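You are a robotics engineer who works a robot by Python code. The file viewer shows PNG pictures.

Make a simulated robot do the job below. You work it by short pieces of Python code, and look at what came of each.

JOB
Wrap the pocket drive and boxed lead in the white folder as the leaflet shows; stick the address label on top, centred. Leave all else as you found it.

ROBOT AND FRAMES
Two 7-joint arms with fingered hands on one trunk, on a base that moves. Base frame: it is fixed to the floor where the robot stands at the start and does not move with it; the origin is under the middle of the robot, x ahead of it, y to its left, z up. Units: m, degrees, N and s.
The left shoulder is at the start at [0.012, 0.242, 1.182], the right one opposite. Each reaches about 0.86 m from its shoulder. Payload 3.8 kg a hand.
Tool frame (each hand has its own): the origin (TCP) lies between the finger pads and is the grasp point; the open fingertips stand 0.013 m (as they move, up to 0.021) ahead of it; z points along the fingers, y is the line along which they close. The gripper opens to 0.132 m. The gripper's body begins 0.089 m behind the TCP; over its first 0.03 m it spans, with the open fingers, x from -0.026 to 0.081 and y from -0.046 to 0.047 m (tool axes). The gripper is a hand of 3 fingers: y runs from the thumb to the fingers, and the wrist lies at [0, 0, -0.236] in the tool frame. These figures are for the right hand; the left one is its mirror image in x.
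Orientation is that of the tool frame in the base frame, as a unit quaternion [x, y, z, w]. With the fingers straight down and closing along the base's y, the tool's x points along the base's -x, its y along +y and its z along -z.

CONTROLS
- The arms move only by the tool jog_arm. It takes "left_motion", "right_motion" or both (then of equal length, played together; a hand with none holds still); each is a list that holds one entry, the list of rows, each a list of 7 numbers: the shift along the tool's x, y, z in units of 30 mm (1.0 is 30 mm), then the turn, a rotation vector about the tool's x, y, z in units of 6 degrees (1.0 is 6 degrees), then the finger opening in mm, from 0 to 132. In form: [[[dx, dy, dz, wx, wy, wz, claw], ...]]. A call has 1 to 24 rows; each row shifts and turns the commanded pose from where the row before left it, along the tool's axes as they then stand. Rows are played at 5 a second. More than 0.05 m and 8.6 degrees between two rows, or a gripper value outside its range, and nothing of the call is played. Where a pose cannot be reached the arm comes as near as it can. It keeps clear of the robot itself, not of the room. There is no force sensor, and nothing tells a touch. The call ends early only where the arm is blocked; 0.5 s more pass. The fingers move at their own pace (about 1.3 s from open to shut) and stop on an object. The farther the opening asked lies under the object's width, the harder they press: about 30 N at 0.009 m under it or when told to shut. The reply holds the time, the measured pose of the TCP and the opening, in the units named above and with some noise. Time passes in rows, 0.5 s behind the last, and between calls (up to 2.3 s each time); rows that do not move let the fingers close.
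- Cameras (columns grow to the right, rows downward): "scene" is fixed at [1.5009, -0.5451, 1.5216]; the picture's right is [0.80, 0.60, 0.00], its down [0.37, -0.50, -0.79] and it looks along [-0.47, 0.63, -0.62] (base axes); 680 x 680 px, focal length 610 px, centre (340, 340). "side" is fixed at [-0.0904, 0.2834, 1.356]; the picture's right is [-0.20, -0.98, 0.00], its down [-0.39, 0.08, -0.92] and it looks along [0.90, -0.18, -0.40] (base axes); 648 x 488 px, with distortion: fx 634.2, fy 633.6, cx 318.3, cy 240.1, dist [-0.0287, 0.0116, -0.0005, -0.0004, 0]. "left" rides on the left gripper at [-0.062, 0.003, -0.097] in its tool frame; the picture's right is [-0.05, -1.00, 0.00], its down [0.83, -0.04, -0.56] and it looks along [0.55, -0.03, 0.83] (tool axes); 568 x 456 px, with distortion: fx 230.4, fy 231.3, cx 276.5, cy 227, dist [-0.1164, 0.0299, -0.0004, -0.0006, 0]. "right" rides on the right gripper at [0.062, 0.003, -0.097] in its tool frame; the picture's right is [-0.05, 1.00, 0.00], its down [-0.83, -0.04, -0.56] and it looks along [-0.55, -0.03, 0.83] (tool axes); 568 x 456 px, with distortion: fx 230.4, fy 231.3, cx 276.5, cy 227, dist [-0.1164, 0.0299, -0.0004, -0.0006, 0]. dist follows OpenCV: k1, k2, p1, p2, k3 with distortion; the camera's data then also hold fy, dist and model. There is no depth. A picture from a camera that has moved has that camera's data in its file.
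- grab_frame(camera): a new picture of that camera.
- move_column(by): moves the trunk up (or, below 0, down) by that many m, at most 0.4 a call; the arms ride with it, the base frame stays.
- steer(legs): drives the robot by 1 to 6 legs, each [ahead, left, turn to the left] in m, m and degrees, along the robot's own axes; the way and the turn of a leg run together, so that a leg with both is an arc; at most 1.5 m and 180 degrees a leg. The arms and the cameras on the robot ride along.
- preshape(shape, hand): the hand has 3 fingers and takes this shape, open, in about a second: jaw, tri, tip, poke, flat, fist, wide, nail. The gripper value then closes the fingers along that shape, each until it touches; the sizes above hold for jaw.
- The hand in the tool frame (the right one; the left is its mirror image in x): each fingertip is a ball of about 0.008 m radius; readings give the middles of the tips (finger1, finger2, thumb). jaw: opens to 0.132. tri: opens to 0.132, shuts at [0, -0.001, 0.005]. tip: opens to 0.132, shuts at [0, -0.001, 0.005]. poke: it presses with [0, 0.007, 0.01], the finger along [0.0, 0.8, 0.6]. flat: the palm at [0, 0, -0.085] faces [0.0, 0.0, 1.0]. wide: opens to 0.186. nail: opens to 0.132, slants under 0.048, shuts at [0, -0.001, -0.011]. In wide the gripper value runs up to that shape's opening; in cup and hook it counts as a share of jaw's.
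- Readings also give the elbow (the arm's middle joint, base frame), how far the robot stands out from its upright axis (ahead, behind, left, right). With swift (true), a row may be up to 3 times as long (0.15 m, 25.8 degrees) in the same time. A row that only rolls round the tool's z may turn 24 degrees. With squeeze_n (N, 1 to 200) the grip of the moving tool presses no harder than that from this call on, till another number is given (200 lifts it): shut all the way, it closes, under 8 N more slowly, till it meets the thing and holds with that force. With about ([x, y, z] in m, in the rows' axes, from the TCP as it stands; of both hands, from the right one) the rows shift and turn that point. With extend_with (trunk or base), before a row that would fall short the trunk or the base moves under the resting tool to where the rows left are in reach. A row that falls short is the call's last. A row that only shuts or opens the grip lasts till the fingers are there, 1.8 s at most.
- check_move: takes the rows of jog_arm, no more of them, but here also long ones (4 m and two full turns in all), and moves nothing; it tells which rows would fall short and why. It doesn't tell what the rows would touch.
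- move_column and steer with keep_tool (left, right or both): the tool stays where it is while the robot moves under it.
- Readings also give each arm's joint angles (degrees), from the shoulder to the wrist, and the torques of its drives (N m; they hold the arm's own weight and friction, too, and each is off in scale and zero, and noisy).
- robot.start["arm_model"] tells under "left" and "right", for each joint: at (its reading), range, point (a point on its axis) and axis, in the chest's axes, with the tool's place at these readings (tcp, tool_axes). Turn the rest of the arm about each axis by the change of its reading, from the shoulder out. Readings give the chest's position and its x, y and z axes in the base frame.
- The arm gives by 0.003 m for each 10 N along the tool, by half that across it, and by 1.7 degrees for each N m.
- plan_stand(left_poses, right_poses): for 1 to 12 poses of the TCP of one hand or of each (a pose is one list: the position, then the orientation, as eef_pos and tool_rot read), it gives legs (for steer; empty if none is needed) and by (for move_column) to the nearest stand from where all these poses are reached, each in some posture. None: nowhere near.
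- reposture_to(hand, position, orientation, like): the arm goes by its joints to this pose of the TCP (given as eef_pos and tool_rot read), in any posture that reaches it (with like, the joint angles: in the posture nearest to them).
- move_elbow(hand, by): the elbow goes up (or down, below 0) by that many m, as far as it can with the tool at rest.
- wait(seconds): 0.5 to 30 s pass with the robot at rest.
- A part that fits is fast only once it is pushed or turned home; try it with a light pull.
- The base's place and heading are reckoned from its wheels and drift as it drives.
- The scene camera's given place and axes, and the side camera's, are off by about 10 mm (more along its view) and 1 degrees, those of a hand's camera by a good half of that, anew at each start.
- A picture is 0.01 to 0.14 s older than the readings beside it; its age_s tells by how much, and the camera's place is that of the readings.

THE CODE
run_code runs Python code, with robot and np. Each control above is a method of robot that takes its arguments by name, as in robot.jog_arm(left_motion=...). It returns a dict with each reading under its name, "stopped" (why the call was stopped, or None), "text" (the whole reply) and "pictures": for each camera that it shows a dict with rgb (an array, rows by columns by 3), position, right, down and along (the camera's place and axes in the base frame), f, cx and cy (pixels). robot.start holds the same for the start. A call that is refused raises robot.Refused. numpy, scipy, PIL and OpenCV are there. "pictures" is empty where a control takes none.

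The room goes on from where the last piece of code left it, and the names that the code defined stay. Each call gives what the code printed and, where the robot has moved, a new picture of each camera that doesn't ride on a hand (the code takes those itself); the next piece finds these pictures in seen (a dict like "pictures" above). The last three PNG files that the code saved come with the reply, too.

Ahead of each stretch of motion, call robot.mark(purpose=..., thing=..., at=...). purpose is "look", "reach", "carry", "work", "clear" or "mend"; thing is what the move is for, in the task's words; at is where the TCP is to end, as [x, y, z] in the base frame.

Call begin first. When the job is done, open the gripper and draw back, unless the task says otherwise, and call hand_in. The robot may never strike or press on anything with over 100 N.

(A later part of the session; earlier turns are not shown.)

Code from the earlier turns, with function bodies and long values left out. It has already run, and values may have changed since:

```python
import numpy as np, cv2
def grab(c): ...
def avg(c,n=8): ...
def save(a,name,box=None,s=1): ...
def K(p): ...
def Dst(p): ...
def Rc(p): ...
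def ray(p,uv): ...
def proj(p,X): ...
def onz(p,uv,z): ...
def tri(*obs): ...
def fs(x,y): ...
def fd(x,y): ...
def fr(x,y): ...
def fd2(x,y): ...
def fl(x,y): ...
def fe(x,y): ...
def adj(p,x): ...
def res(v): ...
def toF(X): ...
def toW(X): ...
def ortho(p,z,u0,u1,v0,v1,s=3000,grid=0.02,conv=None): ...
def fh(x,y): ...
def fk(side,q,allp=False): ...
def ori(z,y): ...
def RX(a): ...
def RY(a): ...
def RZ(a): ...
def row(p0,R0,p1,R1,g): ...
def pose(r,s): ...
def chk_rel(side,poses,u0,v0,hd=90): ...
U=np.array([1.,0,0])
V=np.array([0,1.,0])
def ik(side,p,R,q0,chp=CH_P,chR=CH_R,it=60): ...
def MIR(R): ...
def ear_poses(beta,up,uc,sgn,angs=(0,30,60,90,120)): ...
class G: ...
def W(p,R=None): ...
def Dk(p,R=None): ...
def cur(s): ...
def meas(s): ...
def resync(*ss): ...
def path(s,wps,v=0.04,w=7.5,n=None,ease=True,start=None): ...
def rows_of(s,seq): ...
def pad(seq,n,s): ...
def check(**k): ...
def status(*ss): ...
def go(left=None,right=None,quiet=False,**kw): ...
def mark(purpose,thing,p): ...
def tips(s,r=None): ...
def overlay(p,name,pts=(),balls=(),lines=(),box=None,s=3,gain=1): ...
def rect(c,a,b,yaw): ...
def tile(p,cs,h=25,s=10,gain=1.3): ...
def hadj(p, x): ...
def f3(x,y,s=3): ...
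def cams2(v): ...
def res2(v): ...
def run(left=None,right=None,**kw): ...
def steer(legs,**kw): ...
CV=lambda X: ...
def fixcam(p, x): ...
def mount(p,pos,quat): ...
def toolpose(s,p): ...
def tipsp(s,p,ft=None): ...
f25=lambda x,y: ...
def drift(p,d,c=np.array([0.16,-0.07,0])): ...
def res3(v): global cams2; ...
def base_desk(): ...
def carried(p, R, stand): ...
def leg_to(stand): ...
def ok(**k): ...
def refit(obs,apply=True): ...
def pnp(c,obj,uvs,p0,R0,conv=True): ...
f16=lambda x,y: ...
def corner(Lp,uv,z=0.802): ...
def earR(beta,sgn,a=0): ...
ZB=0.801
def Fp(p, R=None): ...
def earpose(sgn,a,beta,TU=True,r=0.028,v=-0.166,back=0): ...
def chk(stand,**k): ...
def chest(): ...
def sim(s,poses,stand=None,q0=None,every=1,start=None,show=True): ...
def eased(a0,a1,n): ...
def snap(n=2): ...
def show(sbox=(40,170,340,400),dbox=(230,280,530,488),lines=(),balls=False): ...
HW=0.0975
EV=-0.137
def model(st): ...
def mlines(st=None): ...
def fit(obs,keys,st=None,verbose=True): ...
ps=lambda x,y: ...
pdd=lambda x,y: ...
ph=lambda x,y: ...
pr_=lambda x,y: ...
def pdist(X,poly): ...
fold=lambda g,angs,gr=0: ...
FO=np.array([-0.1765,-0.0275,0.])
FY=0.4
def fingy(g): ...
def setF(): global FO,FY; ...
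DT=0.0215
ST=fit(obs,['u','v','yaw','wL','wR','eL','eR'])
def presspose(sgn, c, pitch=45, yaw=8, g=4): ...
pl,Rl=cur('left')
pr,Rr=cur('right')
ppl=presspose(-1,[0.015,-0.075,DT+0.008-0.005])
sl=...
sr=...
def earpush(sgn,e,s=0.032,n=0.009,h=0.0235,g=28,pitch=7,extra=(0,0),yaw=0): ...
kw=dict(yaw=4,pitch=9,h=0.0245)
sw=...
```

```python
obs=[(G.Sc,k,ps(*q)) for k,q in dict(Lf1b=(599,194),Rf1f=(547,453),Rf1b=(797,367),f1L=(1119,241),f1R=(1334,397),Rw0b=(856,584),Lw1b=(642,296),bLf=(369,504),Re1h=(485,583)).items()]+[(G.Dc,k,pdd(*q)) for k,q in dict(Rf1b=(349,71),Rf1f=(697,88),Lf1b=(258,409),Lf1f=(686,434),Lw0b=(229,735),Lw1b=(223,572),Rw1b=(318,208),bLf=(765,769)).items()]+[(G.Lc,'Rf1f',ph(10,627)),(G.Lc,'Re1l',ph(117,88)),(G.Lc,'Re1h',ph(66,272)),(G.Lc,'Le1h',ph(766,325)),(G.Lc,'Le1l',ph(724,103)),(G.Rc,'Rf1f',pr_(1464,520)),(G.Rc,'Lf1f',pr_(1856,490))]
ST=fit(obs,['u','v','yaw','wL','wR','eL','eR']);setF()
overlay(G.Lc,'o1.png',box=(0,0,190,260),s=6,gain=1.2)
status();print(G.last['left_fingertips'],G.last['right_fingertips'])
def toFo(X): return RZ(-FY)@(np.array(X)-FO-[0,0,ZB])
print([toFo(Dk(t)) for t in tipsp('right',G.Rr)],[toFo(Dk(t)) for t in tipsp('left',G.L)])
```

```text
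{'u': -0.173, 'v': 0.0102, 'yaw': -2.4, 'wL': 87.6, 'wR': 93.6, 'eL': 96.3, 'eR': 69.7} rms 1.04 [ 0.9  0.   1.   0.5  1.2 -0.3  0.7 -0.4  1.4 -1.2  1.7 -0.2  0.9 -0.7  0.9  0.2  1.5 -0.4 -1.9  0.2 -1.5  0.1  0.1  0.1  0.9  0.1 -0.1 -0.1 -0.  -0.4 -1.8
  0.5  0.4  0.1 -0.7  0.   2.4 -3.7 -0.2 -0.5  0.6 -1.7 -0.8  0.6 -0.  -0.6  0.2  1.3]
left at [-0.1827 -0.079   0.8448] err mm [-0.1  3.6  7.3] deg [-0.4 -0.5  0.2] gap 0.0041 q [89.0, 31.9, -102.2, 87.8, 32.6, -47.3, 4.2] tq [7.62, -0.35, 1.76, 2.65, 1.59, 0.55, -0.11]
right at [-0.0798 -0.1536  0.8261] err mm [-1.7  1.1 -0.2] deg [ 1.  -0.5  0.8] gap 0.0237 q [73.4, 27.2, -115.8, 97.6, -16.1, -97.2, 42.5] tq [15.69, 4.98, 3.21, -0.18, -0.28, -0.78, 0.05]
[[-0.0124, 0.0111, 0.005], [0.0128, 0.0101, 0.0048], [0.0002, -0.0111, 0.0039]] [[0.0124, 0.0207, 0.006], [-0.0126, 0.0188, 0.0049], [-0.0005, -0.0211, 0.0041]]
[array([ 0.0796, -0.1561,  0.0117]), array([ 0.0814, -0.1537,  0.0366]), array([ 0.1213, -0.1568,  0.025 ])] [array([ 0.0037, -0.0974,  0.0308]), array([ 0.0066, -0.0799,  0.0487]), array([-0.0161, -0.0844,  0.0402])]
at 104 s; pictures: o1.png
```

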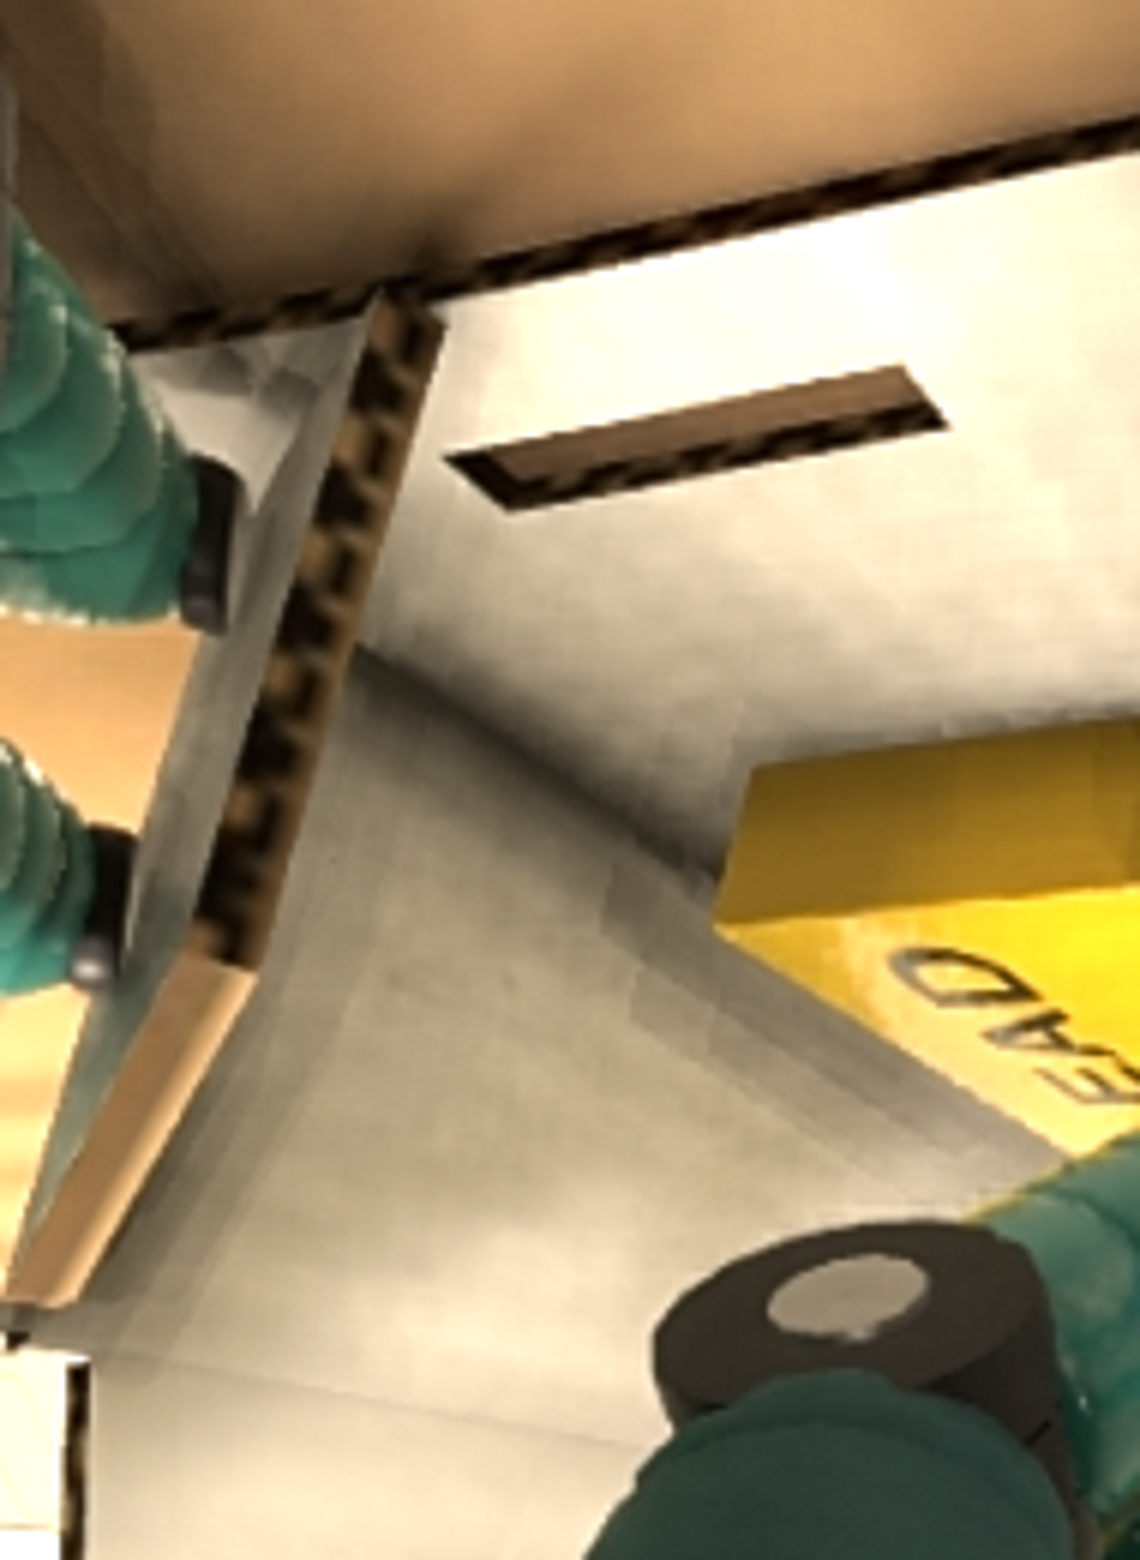

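```python
p,R=cur('left')
kw=dict(yaw=0,pitch=7,h=0.0235)
sw=path('right',[earpush(1,68,s=0.031,n=0.012,g=30,**kw),earpush(1,85,s=0.033,g=30,**kw),earpush(1,103,s=0.033,g=30,**kw)],n=8)
mark('work','white folder',sw[-1][0])
r=run(right=sw,left=[(p+[0,0.001,-0.0025],R,4)])
snap();ST.update(wR=90,eR=103);show(lines=mlines())
```

```text
left at [-0.1814 -0.0794  0.8442] err mm [1.1 2.2 9.2] deg [-0.4 -0.7  0.1] gap 0.0041 q [88.9, 31.8, -102.1, 87.6, 32.7, -47.1, 4.1] tq [4.85, -0.29, 0.22, 1.96, 1.9, 0.42, -0.13]
right at [-0.0948 -0.1349  0.8274] err mm [-2.   1.7  2.3] deg [ 1.  -0.6  0.5] gap 0.0302 q [73.4, 25.1, -115.2, 92.1, -17.5, -94.0, 42.6] tq [15.64, 4.27, 3.18, 0.78, -0.44, -0.8, 0.06]
at 106 s; pictures: scene, side, hands.png, sc.png, sd.png
```

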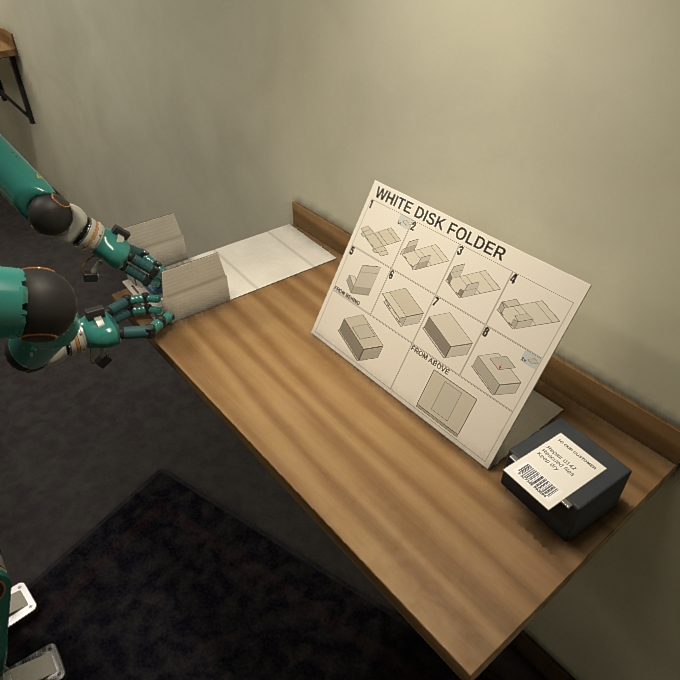

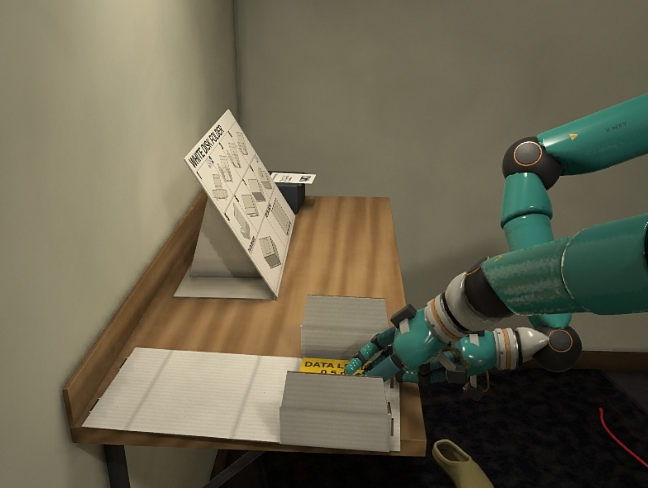

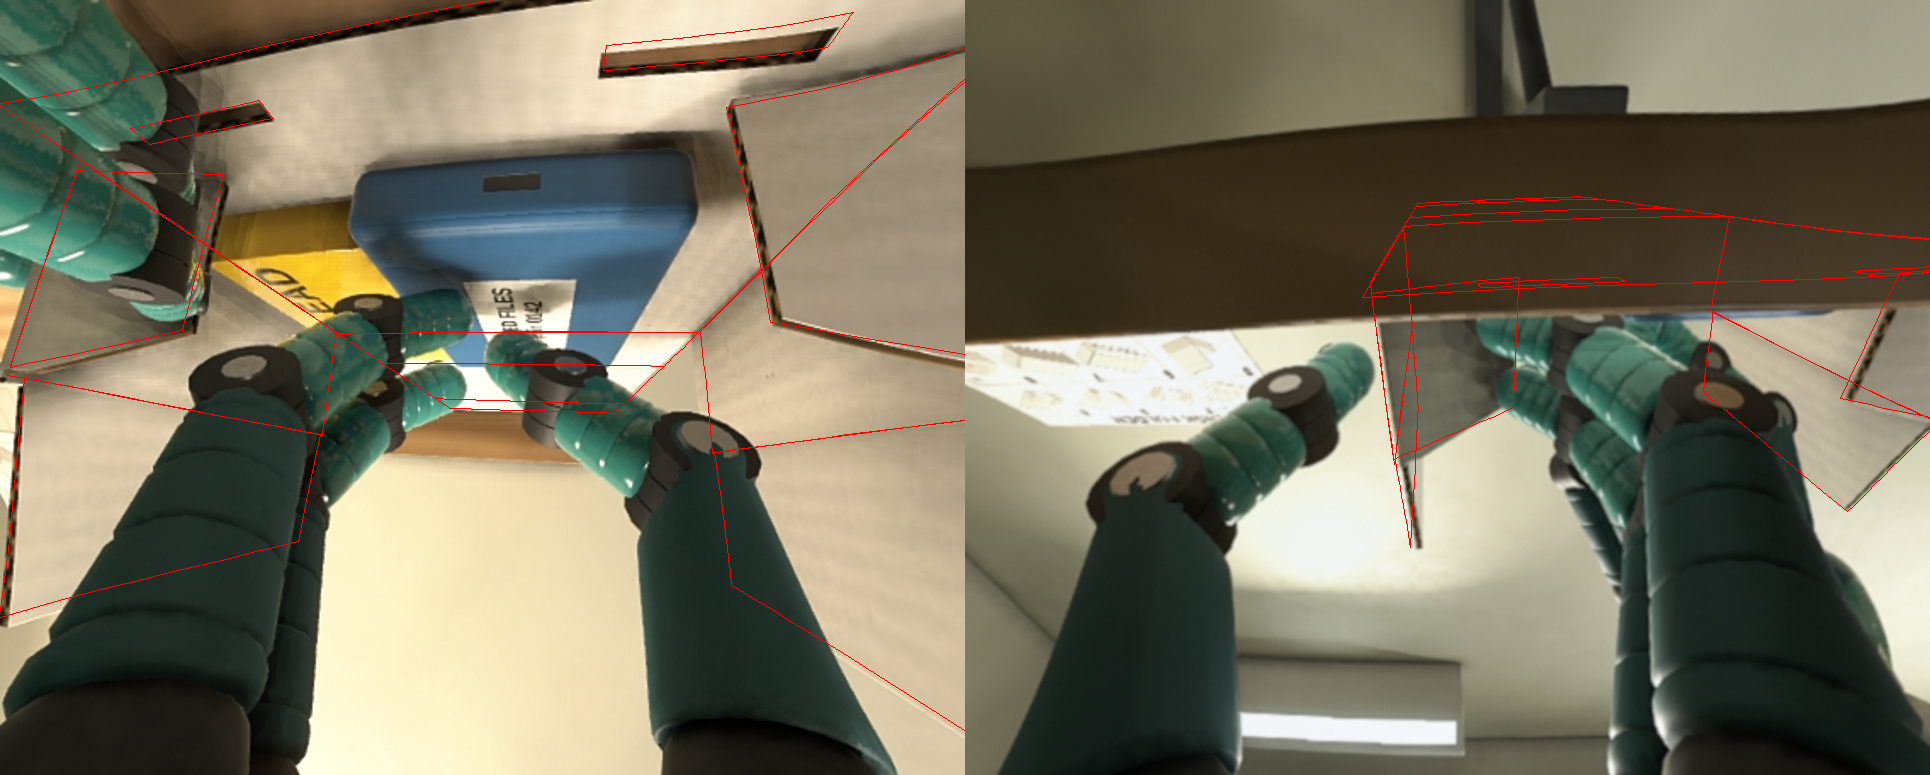

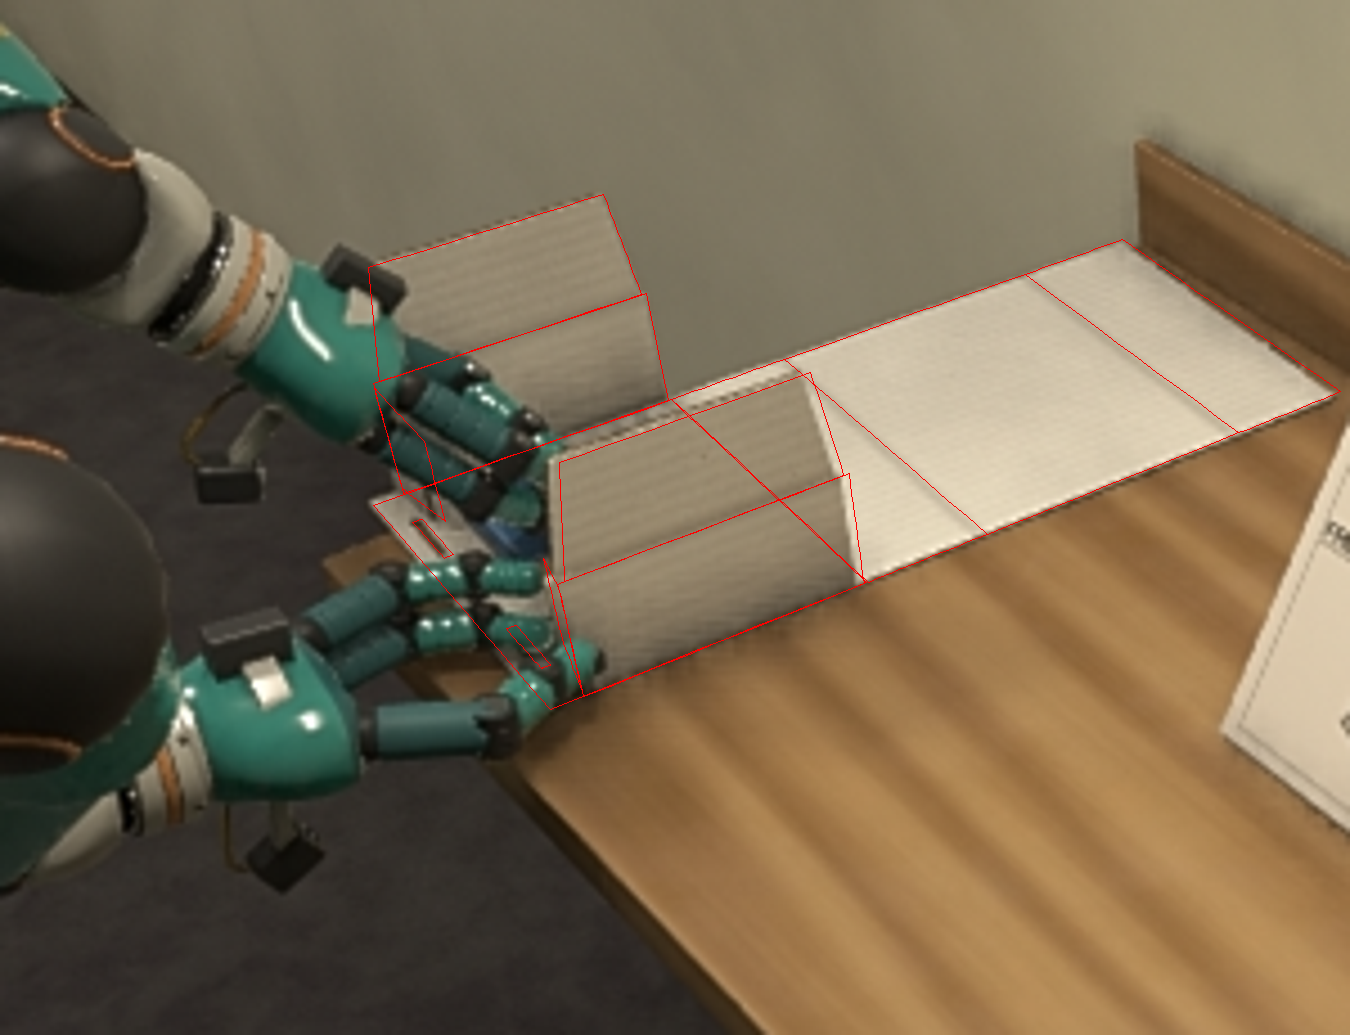

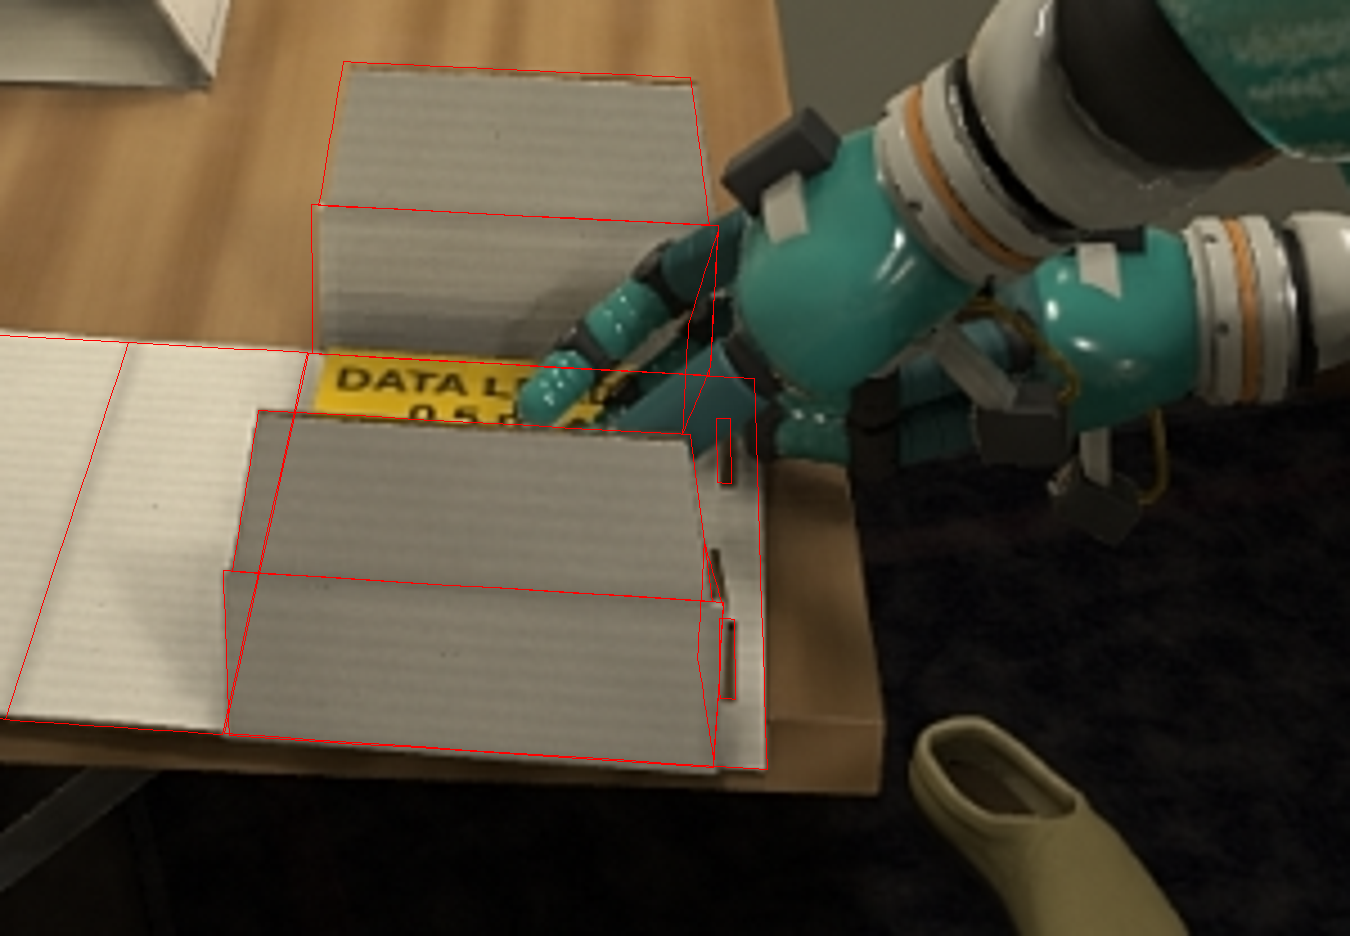

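```python
kw=dict(yaw=0,pitch=8,h=0.0235)
sw=[earpush(1,e,s=s_,g=g,**kw) for e,s_,g in((108,.0315,29),(117,.030,27),(126,.029,25),(131,.029,23))]
r=run(right=sw)
snap();ST.update(wR=90,eR=131);show(lines=mlines())
```

```text
right at [-0.0893 -0.1231  0.8258] err mm [0.  0.  0.6] deg [ 0.8 -0.5  0.6] gap 0.0211 q [74.8, 25.9, -115.7, 91.6, -16.0, -91.6, 43.6] tq [17.62, 4.67, 3.81, -0.64, -0.86, -0.37, 0.06]
at 107 s; pictures: scene, side, hands.png, sc.png, sd.png
```

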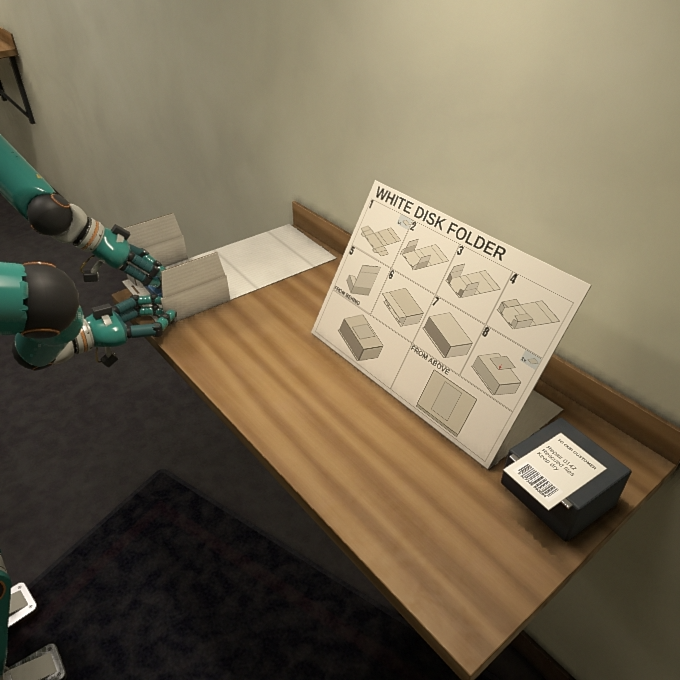

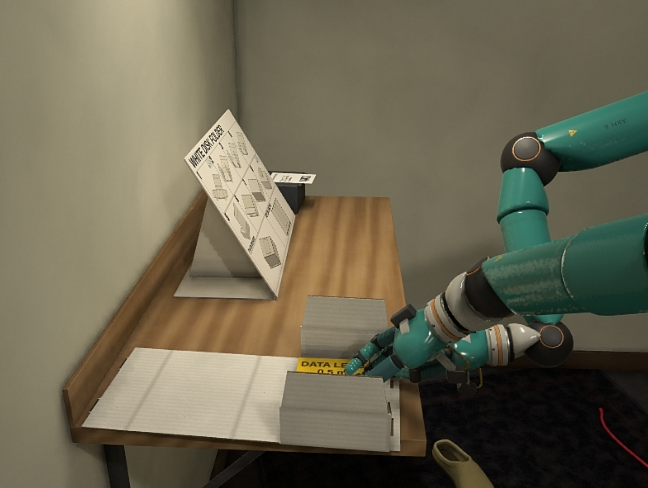

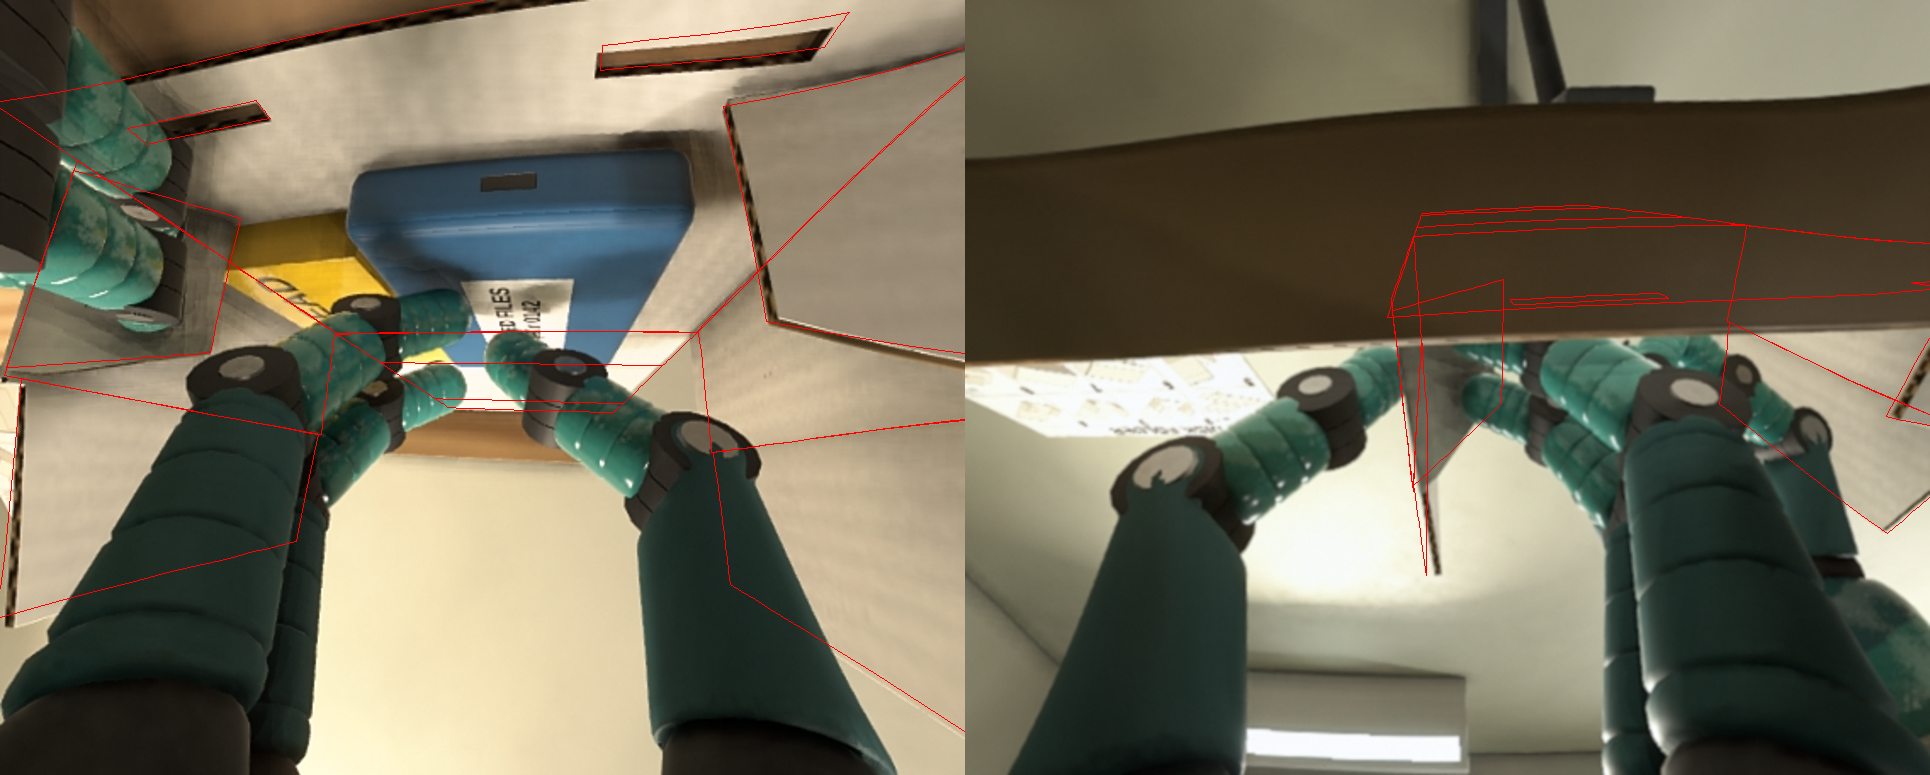

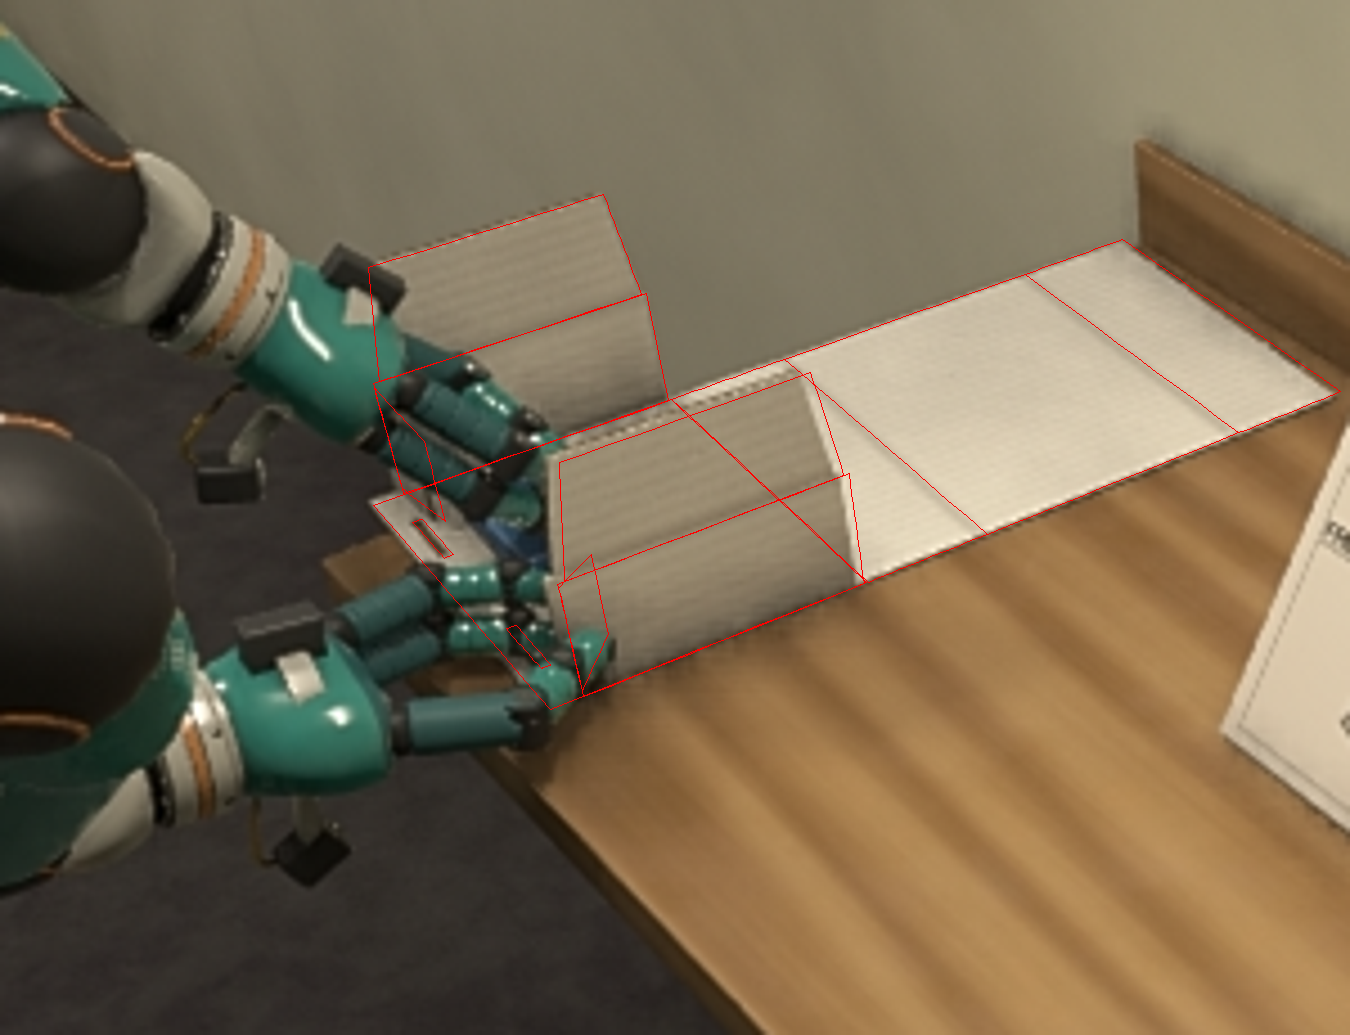

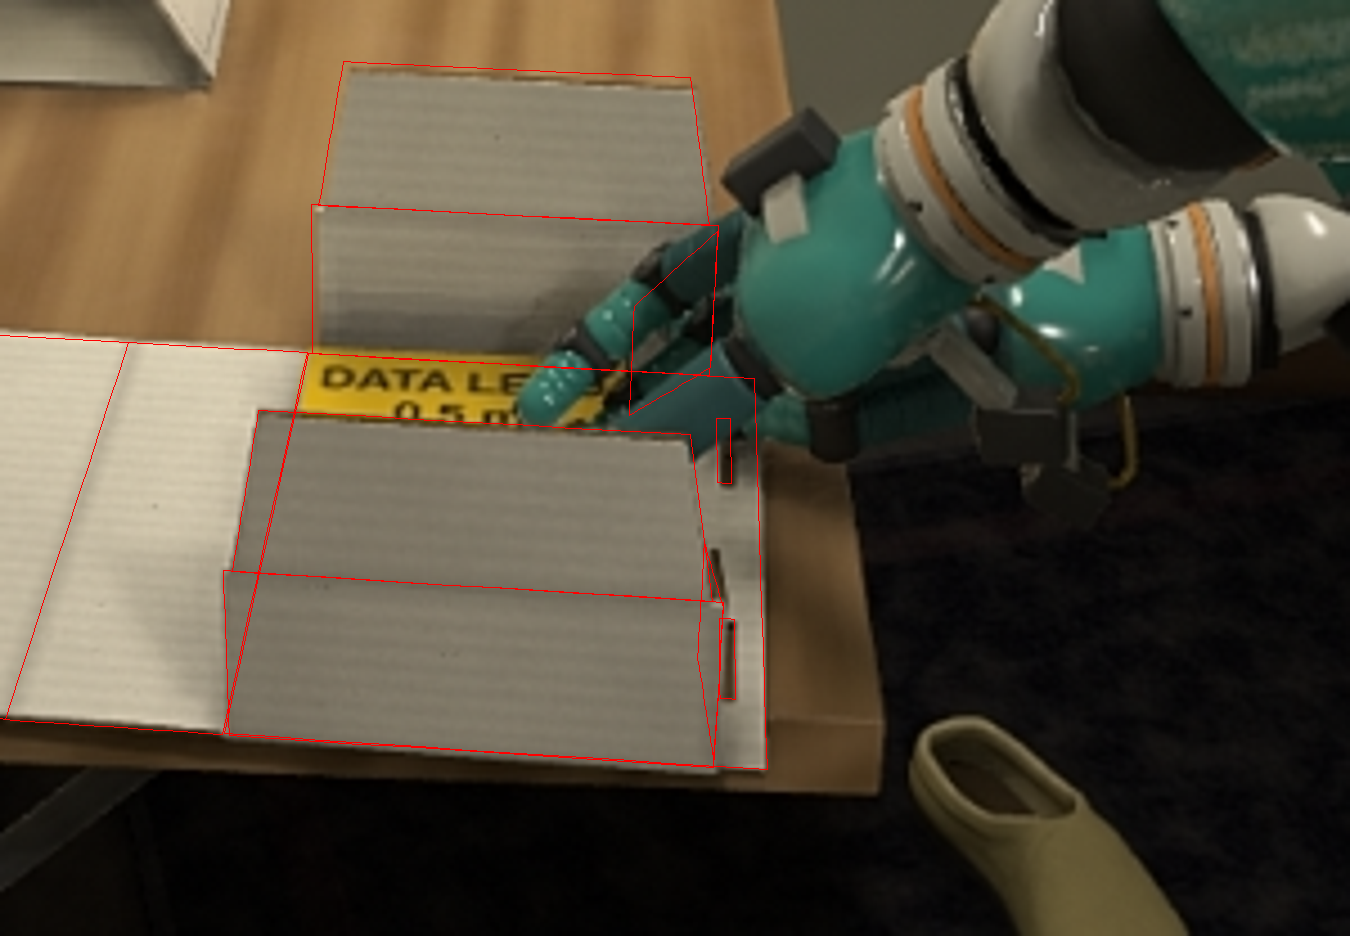

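```python
import inspect
snap();show(lines=mlines());status();print(FO,FY)
```

```text
left at [-0.182  -0.0793  0.8443] err mm [0.6 2.4 9.3] deg [-0.4 -0.6  0. ] gap 0.0045 q [89.1, 32.0, -102.0, 87.8, 32.6, -47.2, 4.1] tq [4.95, -1.51, 0.7, 2.34, 1.82, 0.58, -0.12]
right at [-0.0893 -0.1231  0.8258] err mm [0.  0.  0.6] deg [ 0.8 -0.5  0.6] gap 0.0211 q [74.8, 25.9, -115.7, 91.6, -16.0, -91.6, 43.6] tq [17.62, 4.67, 3.81, -0.64, -0.86, -0.37, 0.06]
[-0.173   0.0102  0.    ] -2.4218658396161317
at 107 s; pictures: hands.png, sc.png, sd.png
```

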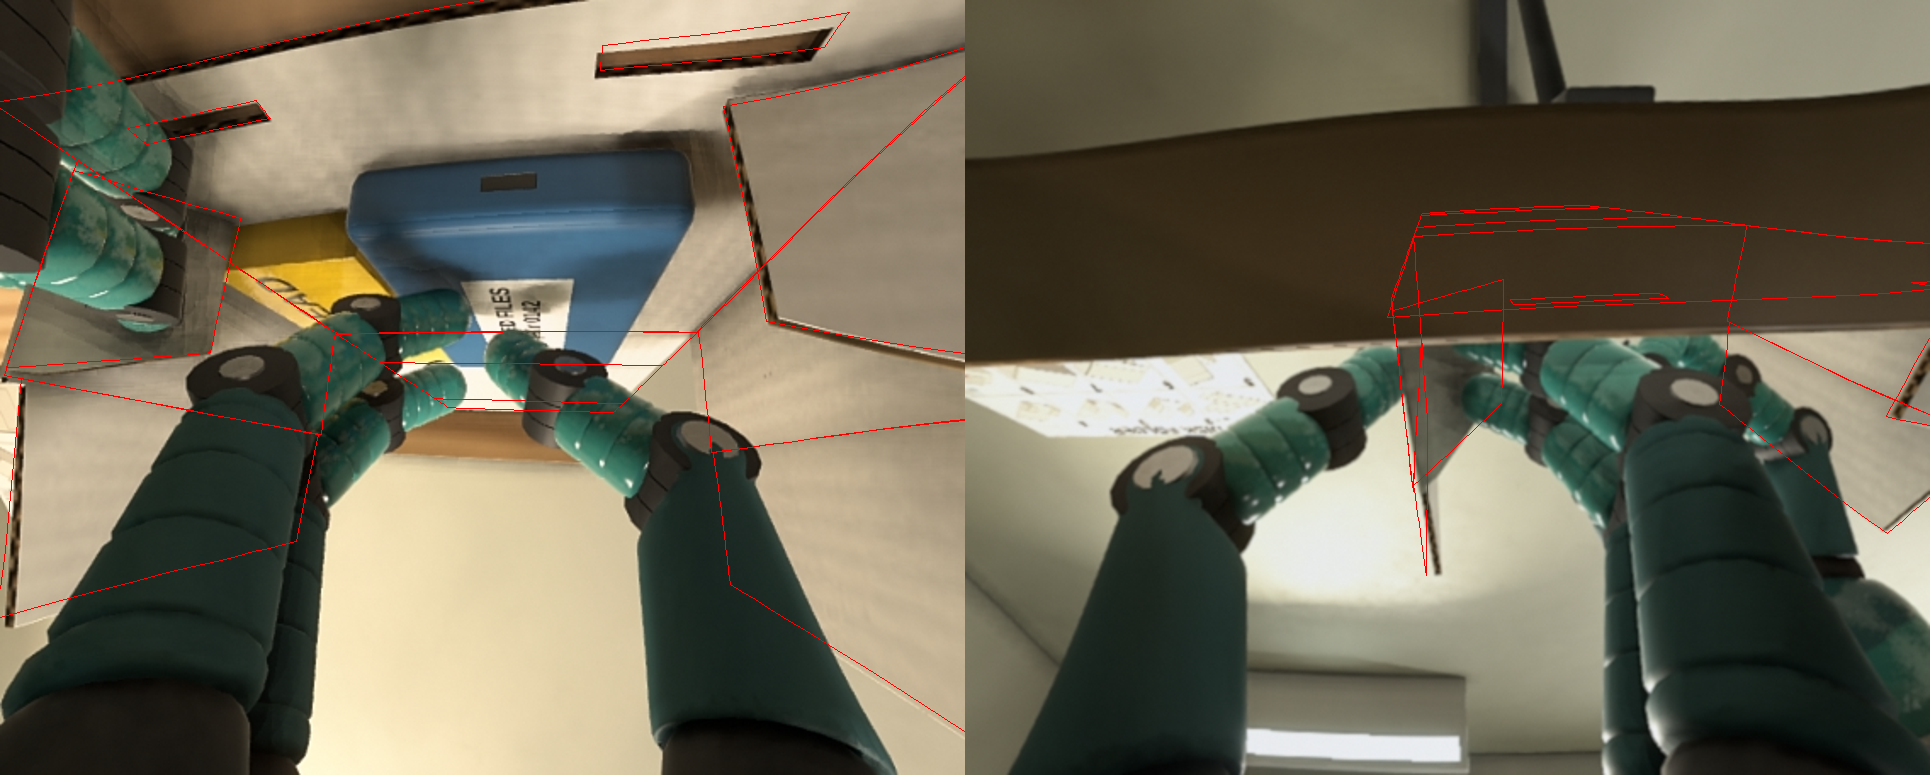

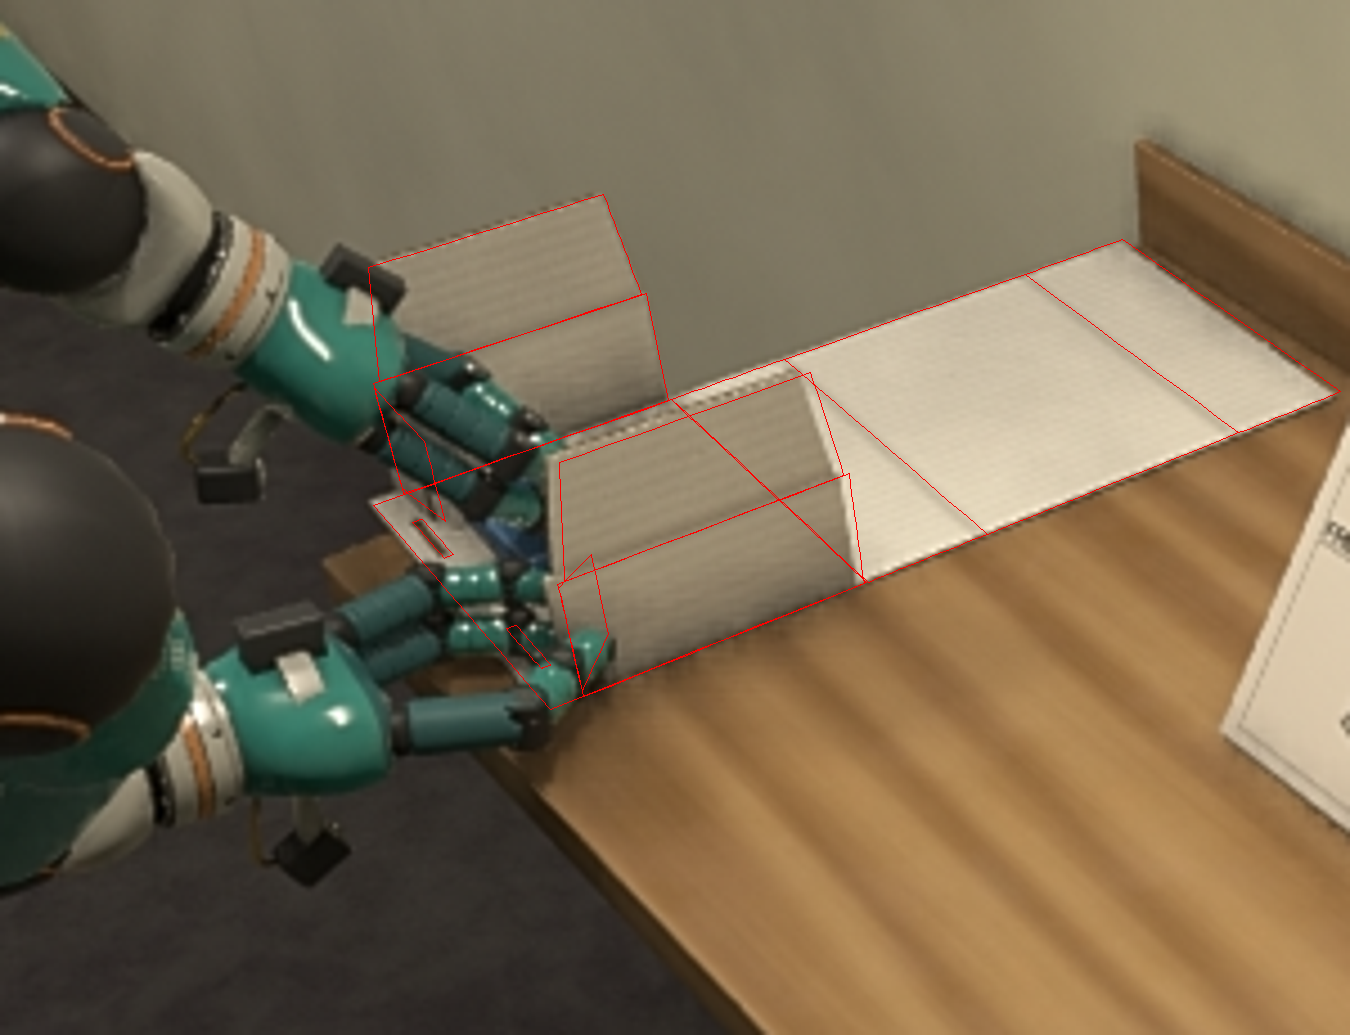

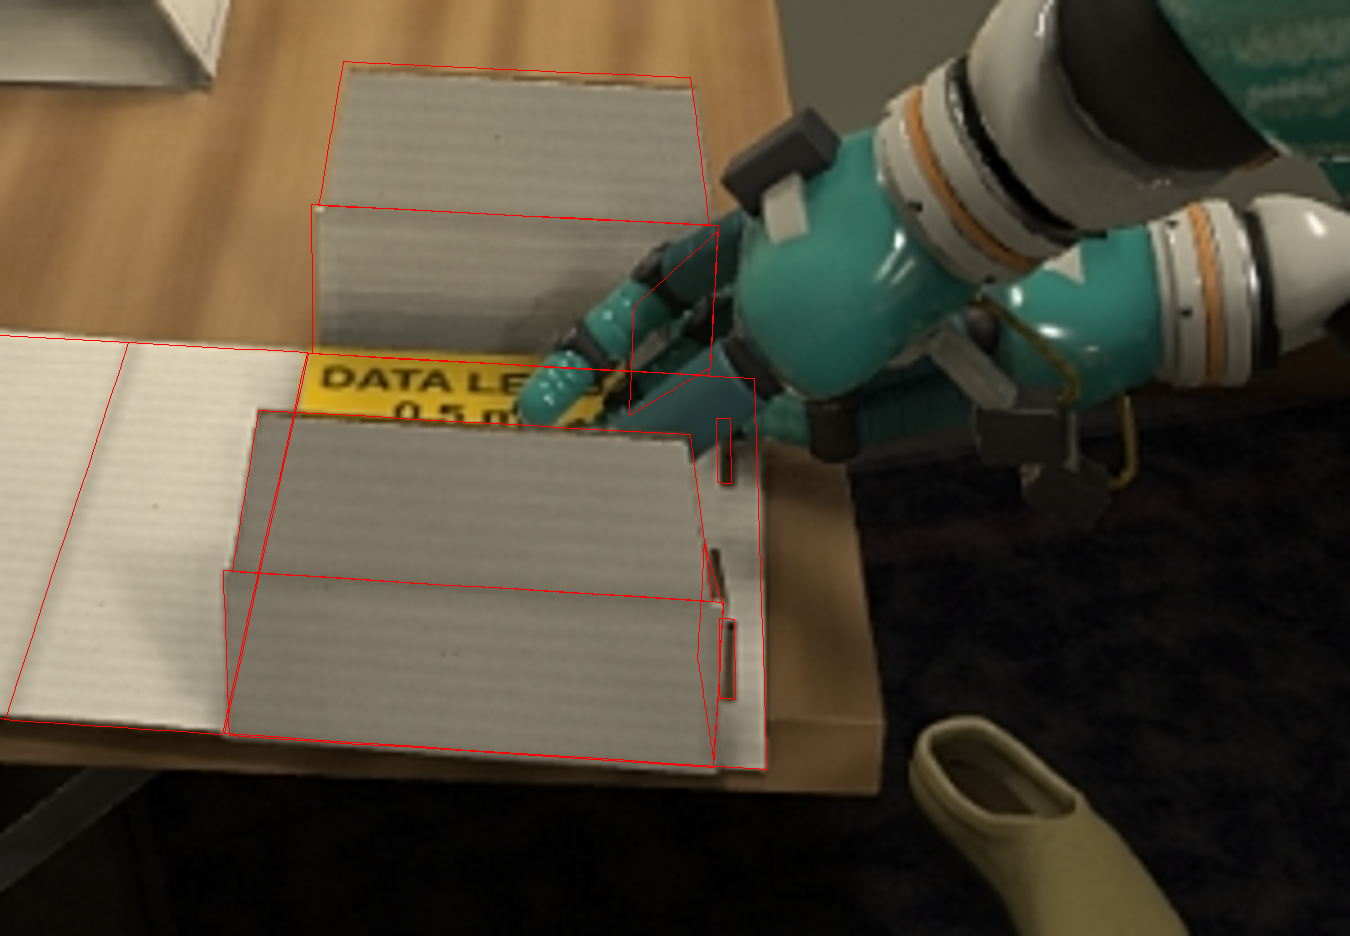

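```python
print([ (j['range']) for j in robot.start['arm_model']['left']['joints']] if 'joints' in robot.start['arm_model']['left'] else robot.start['arm_model']['left'])
print(G.last['stands out'],base_desk(),Dk(chest()[0]) if True else 0, Dk(np.zeros(3)))
print(G.last['left_fingertips'],G.last['right_fingertips'])
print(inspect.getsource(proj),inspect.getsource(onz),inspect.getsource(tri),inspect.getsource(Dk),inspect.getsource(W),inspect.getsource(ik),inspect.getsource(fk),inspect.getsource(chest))
print(ph,pr_,ps,pdd)
print(G.last['text'])
```

```text
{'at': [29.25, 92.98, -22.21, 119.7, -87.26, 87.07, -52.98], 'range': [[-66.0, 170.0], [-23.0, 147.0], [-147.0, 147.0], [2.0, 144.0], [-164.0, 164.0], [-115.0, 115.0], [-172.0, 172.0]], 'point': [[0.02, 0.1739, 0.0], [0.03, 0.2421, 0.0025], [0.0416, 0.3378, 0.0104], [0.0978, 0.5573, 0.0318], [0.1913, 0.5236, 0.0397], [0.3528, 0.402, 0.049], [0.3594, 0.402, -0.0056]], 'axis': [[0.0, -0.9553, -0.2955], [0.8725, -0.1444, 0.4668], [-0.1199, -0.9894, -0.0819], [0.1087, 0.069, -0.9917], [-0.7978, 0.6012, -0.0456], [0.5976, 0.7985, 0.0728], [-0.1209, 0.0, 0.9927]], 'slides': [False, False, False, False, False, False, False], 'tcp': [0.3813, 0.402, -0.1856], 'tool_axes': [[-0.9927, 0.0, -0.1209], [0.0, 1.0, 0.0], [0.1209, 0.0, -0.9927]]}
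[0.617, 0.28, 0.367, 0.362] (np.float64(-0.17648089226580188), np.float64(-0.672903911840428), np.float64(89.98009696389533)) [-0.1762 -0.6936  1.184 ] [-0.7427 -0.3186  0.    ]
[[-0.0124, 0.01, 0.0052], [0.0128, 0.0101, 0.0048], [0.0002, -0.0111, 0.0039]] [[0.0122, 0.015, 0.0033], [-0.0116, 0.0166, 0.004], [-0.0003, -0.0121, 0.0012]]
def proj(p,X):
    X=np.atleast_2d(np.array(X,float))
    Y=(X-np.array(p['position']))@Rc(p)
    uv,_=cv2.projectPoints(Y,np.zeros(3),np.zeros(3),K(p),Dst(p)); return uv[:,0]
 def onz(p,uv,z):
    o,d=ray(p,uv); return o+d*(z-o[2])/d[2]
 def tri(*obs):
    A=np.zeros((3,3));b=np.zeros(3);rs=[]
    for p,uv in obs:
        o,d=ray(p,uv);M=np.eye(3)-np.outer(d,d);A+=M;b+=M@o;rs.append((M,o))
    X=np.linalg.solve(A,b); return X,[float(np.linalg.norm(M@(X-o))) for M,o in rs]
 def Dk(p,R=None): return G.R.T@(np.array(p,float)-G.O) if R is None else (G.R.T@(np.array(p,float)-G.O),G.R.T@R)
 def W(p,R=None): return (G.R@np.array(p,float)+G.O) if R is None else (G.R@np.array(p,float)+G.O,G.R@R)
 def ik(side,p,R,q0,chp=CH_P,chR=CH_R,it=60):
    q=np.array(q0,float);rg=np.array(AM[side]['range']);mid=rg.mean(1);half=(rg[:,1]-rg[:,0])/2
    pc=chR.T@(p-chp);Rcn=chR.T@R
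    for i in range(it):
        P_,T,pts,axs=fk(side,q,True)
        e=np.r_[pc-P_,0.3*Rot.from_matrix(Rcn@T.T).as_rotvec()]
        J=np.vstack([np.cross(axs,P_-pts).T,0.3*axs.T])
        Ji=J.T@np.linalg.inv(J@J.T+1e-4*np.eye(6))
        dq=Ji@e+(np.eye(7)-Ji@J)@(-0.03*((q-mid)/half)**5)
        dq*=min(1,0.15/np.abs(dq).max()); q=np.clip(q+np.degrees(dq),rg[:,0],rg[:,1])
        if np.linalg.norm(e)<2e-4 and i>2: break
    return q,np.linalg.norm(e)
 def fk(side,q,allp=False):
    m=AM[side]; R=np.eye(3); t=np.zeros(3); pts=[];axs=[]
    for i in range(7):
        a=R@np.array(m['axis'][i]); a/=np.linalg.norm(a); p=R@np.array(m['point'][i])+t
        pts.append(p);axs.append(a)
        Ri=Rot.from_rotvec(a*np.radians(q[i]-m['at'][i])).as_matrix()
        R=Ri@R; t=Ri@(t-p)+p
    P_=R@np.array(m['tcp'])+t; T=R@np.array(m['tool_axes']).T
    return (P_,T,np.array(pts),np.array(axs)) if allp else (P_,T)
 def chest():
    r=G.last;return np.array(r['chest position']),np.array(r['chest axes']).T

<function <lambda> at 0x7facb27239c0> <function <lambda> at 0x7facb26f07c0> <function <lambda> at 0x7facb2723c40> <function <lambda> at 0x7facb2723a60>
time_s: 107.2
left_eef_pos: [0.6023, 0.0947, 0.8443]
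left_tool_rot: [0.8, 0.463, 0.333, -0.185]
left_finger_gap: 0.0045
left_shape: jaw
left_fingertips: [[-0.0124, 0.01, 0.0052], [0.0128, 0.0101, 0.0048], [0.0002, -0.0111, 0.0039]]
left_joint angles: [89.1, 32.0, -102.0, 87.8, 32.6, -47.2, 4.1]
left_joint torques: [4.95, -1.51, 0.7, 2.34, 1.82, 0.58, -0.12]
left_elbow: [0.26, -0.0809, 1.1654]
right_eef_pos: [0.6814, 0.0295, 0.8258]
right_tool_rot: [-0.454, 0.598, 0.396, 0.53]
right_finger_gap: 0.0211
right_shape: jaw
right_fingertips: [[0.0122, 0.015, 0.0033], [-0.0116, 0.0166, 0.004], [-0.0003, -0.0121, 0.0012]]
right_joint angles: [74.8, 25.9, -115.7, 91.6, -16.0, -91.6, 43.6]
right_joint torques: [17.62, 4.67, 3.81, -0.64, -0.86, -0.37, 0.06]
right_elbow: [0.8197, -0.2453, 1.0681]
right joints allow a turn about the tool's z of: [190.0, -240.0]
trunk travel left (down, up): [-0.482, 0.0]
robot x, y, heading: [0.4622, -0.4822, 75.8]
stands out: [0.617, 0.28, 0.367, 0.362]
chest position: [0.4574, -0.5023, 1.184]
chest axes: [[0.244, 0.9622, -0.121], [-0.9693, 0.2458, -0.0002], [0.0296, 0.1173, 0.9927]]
at 107 s; pictures: none, as the robot has not moved
```

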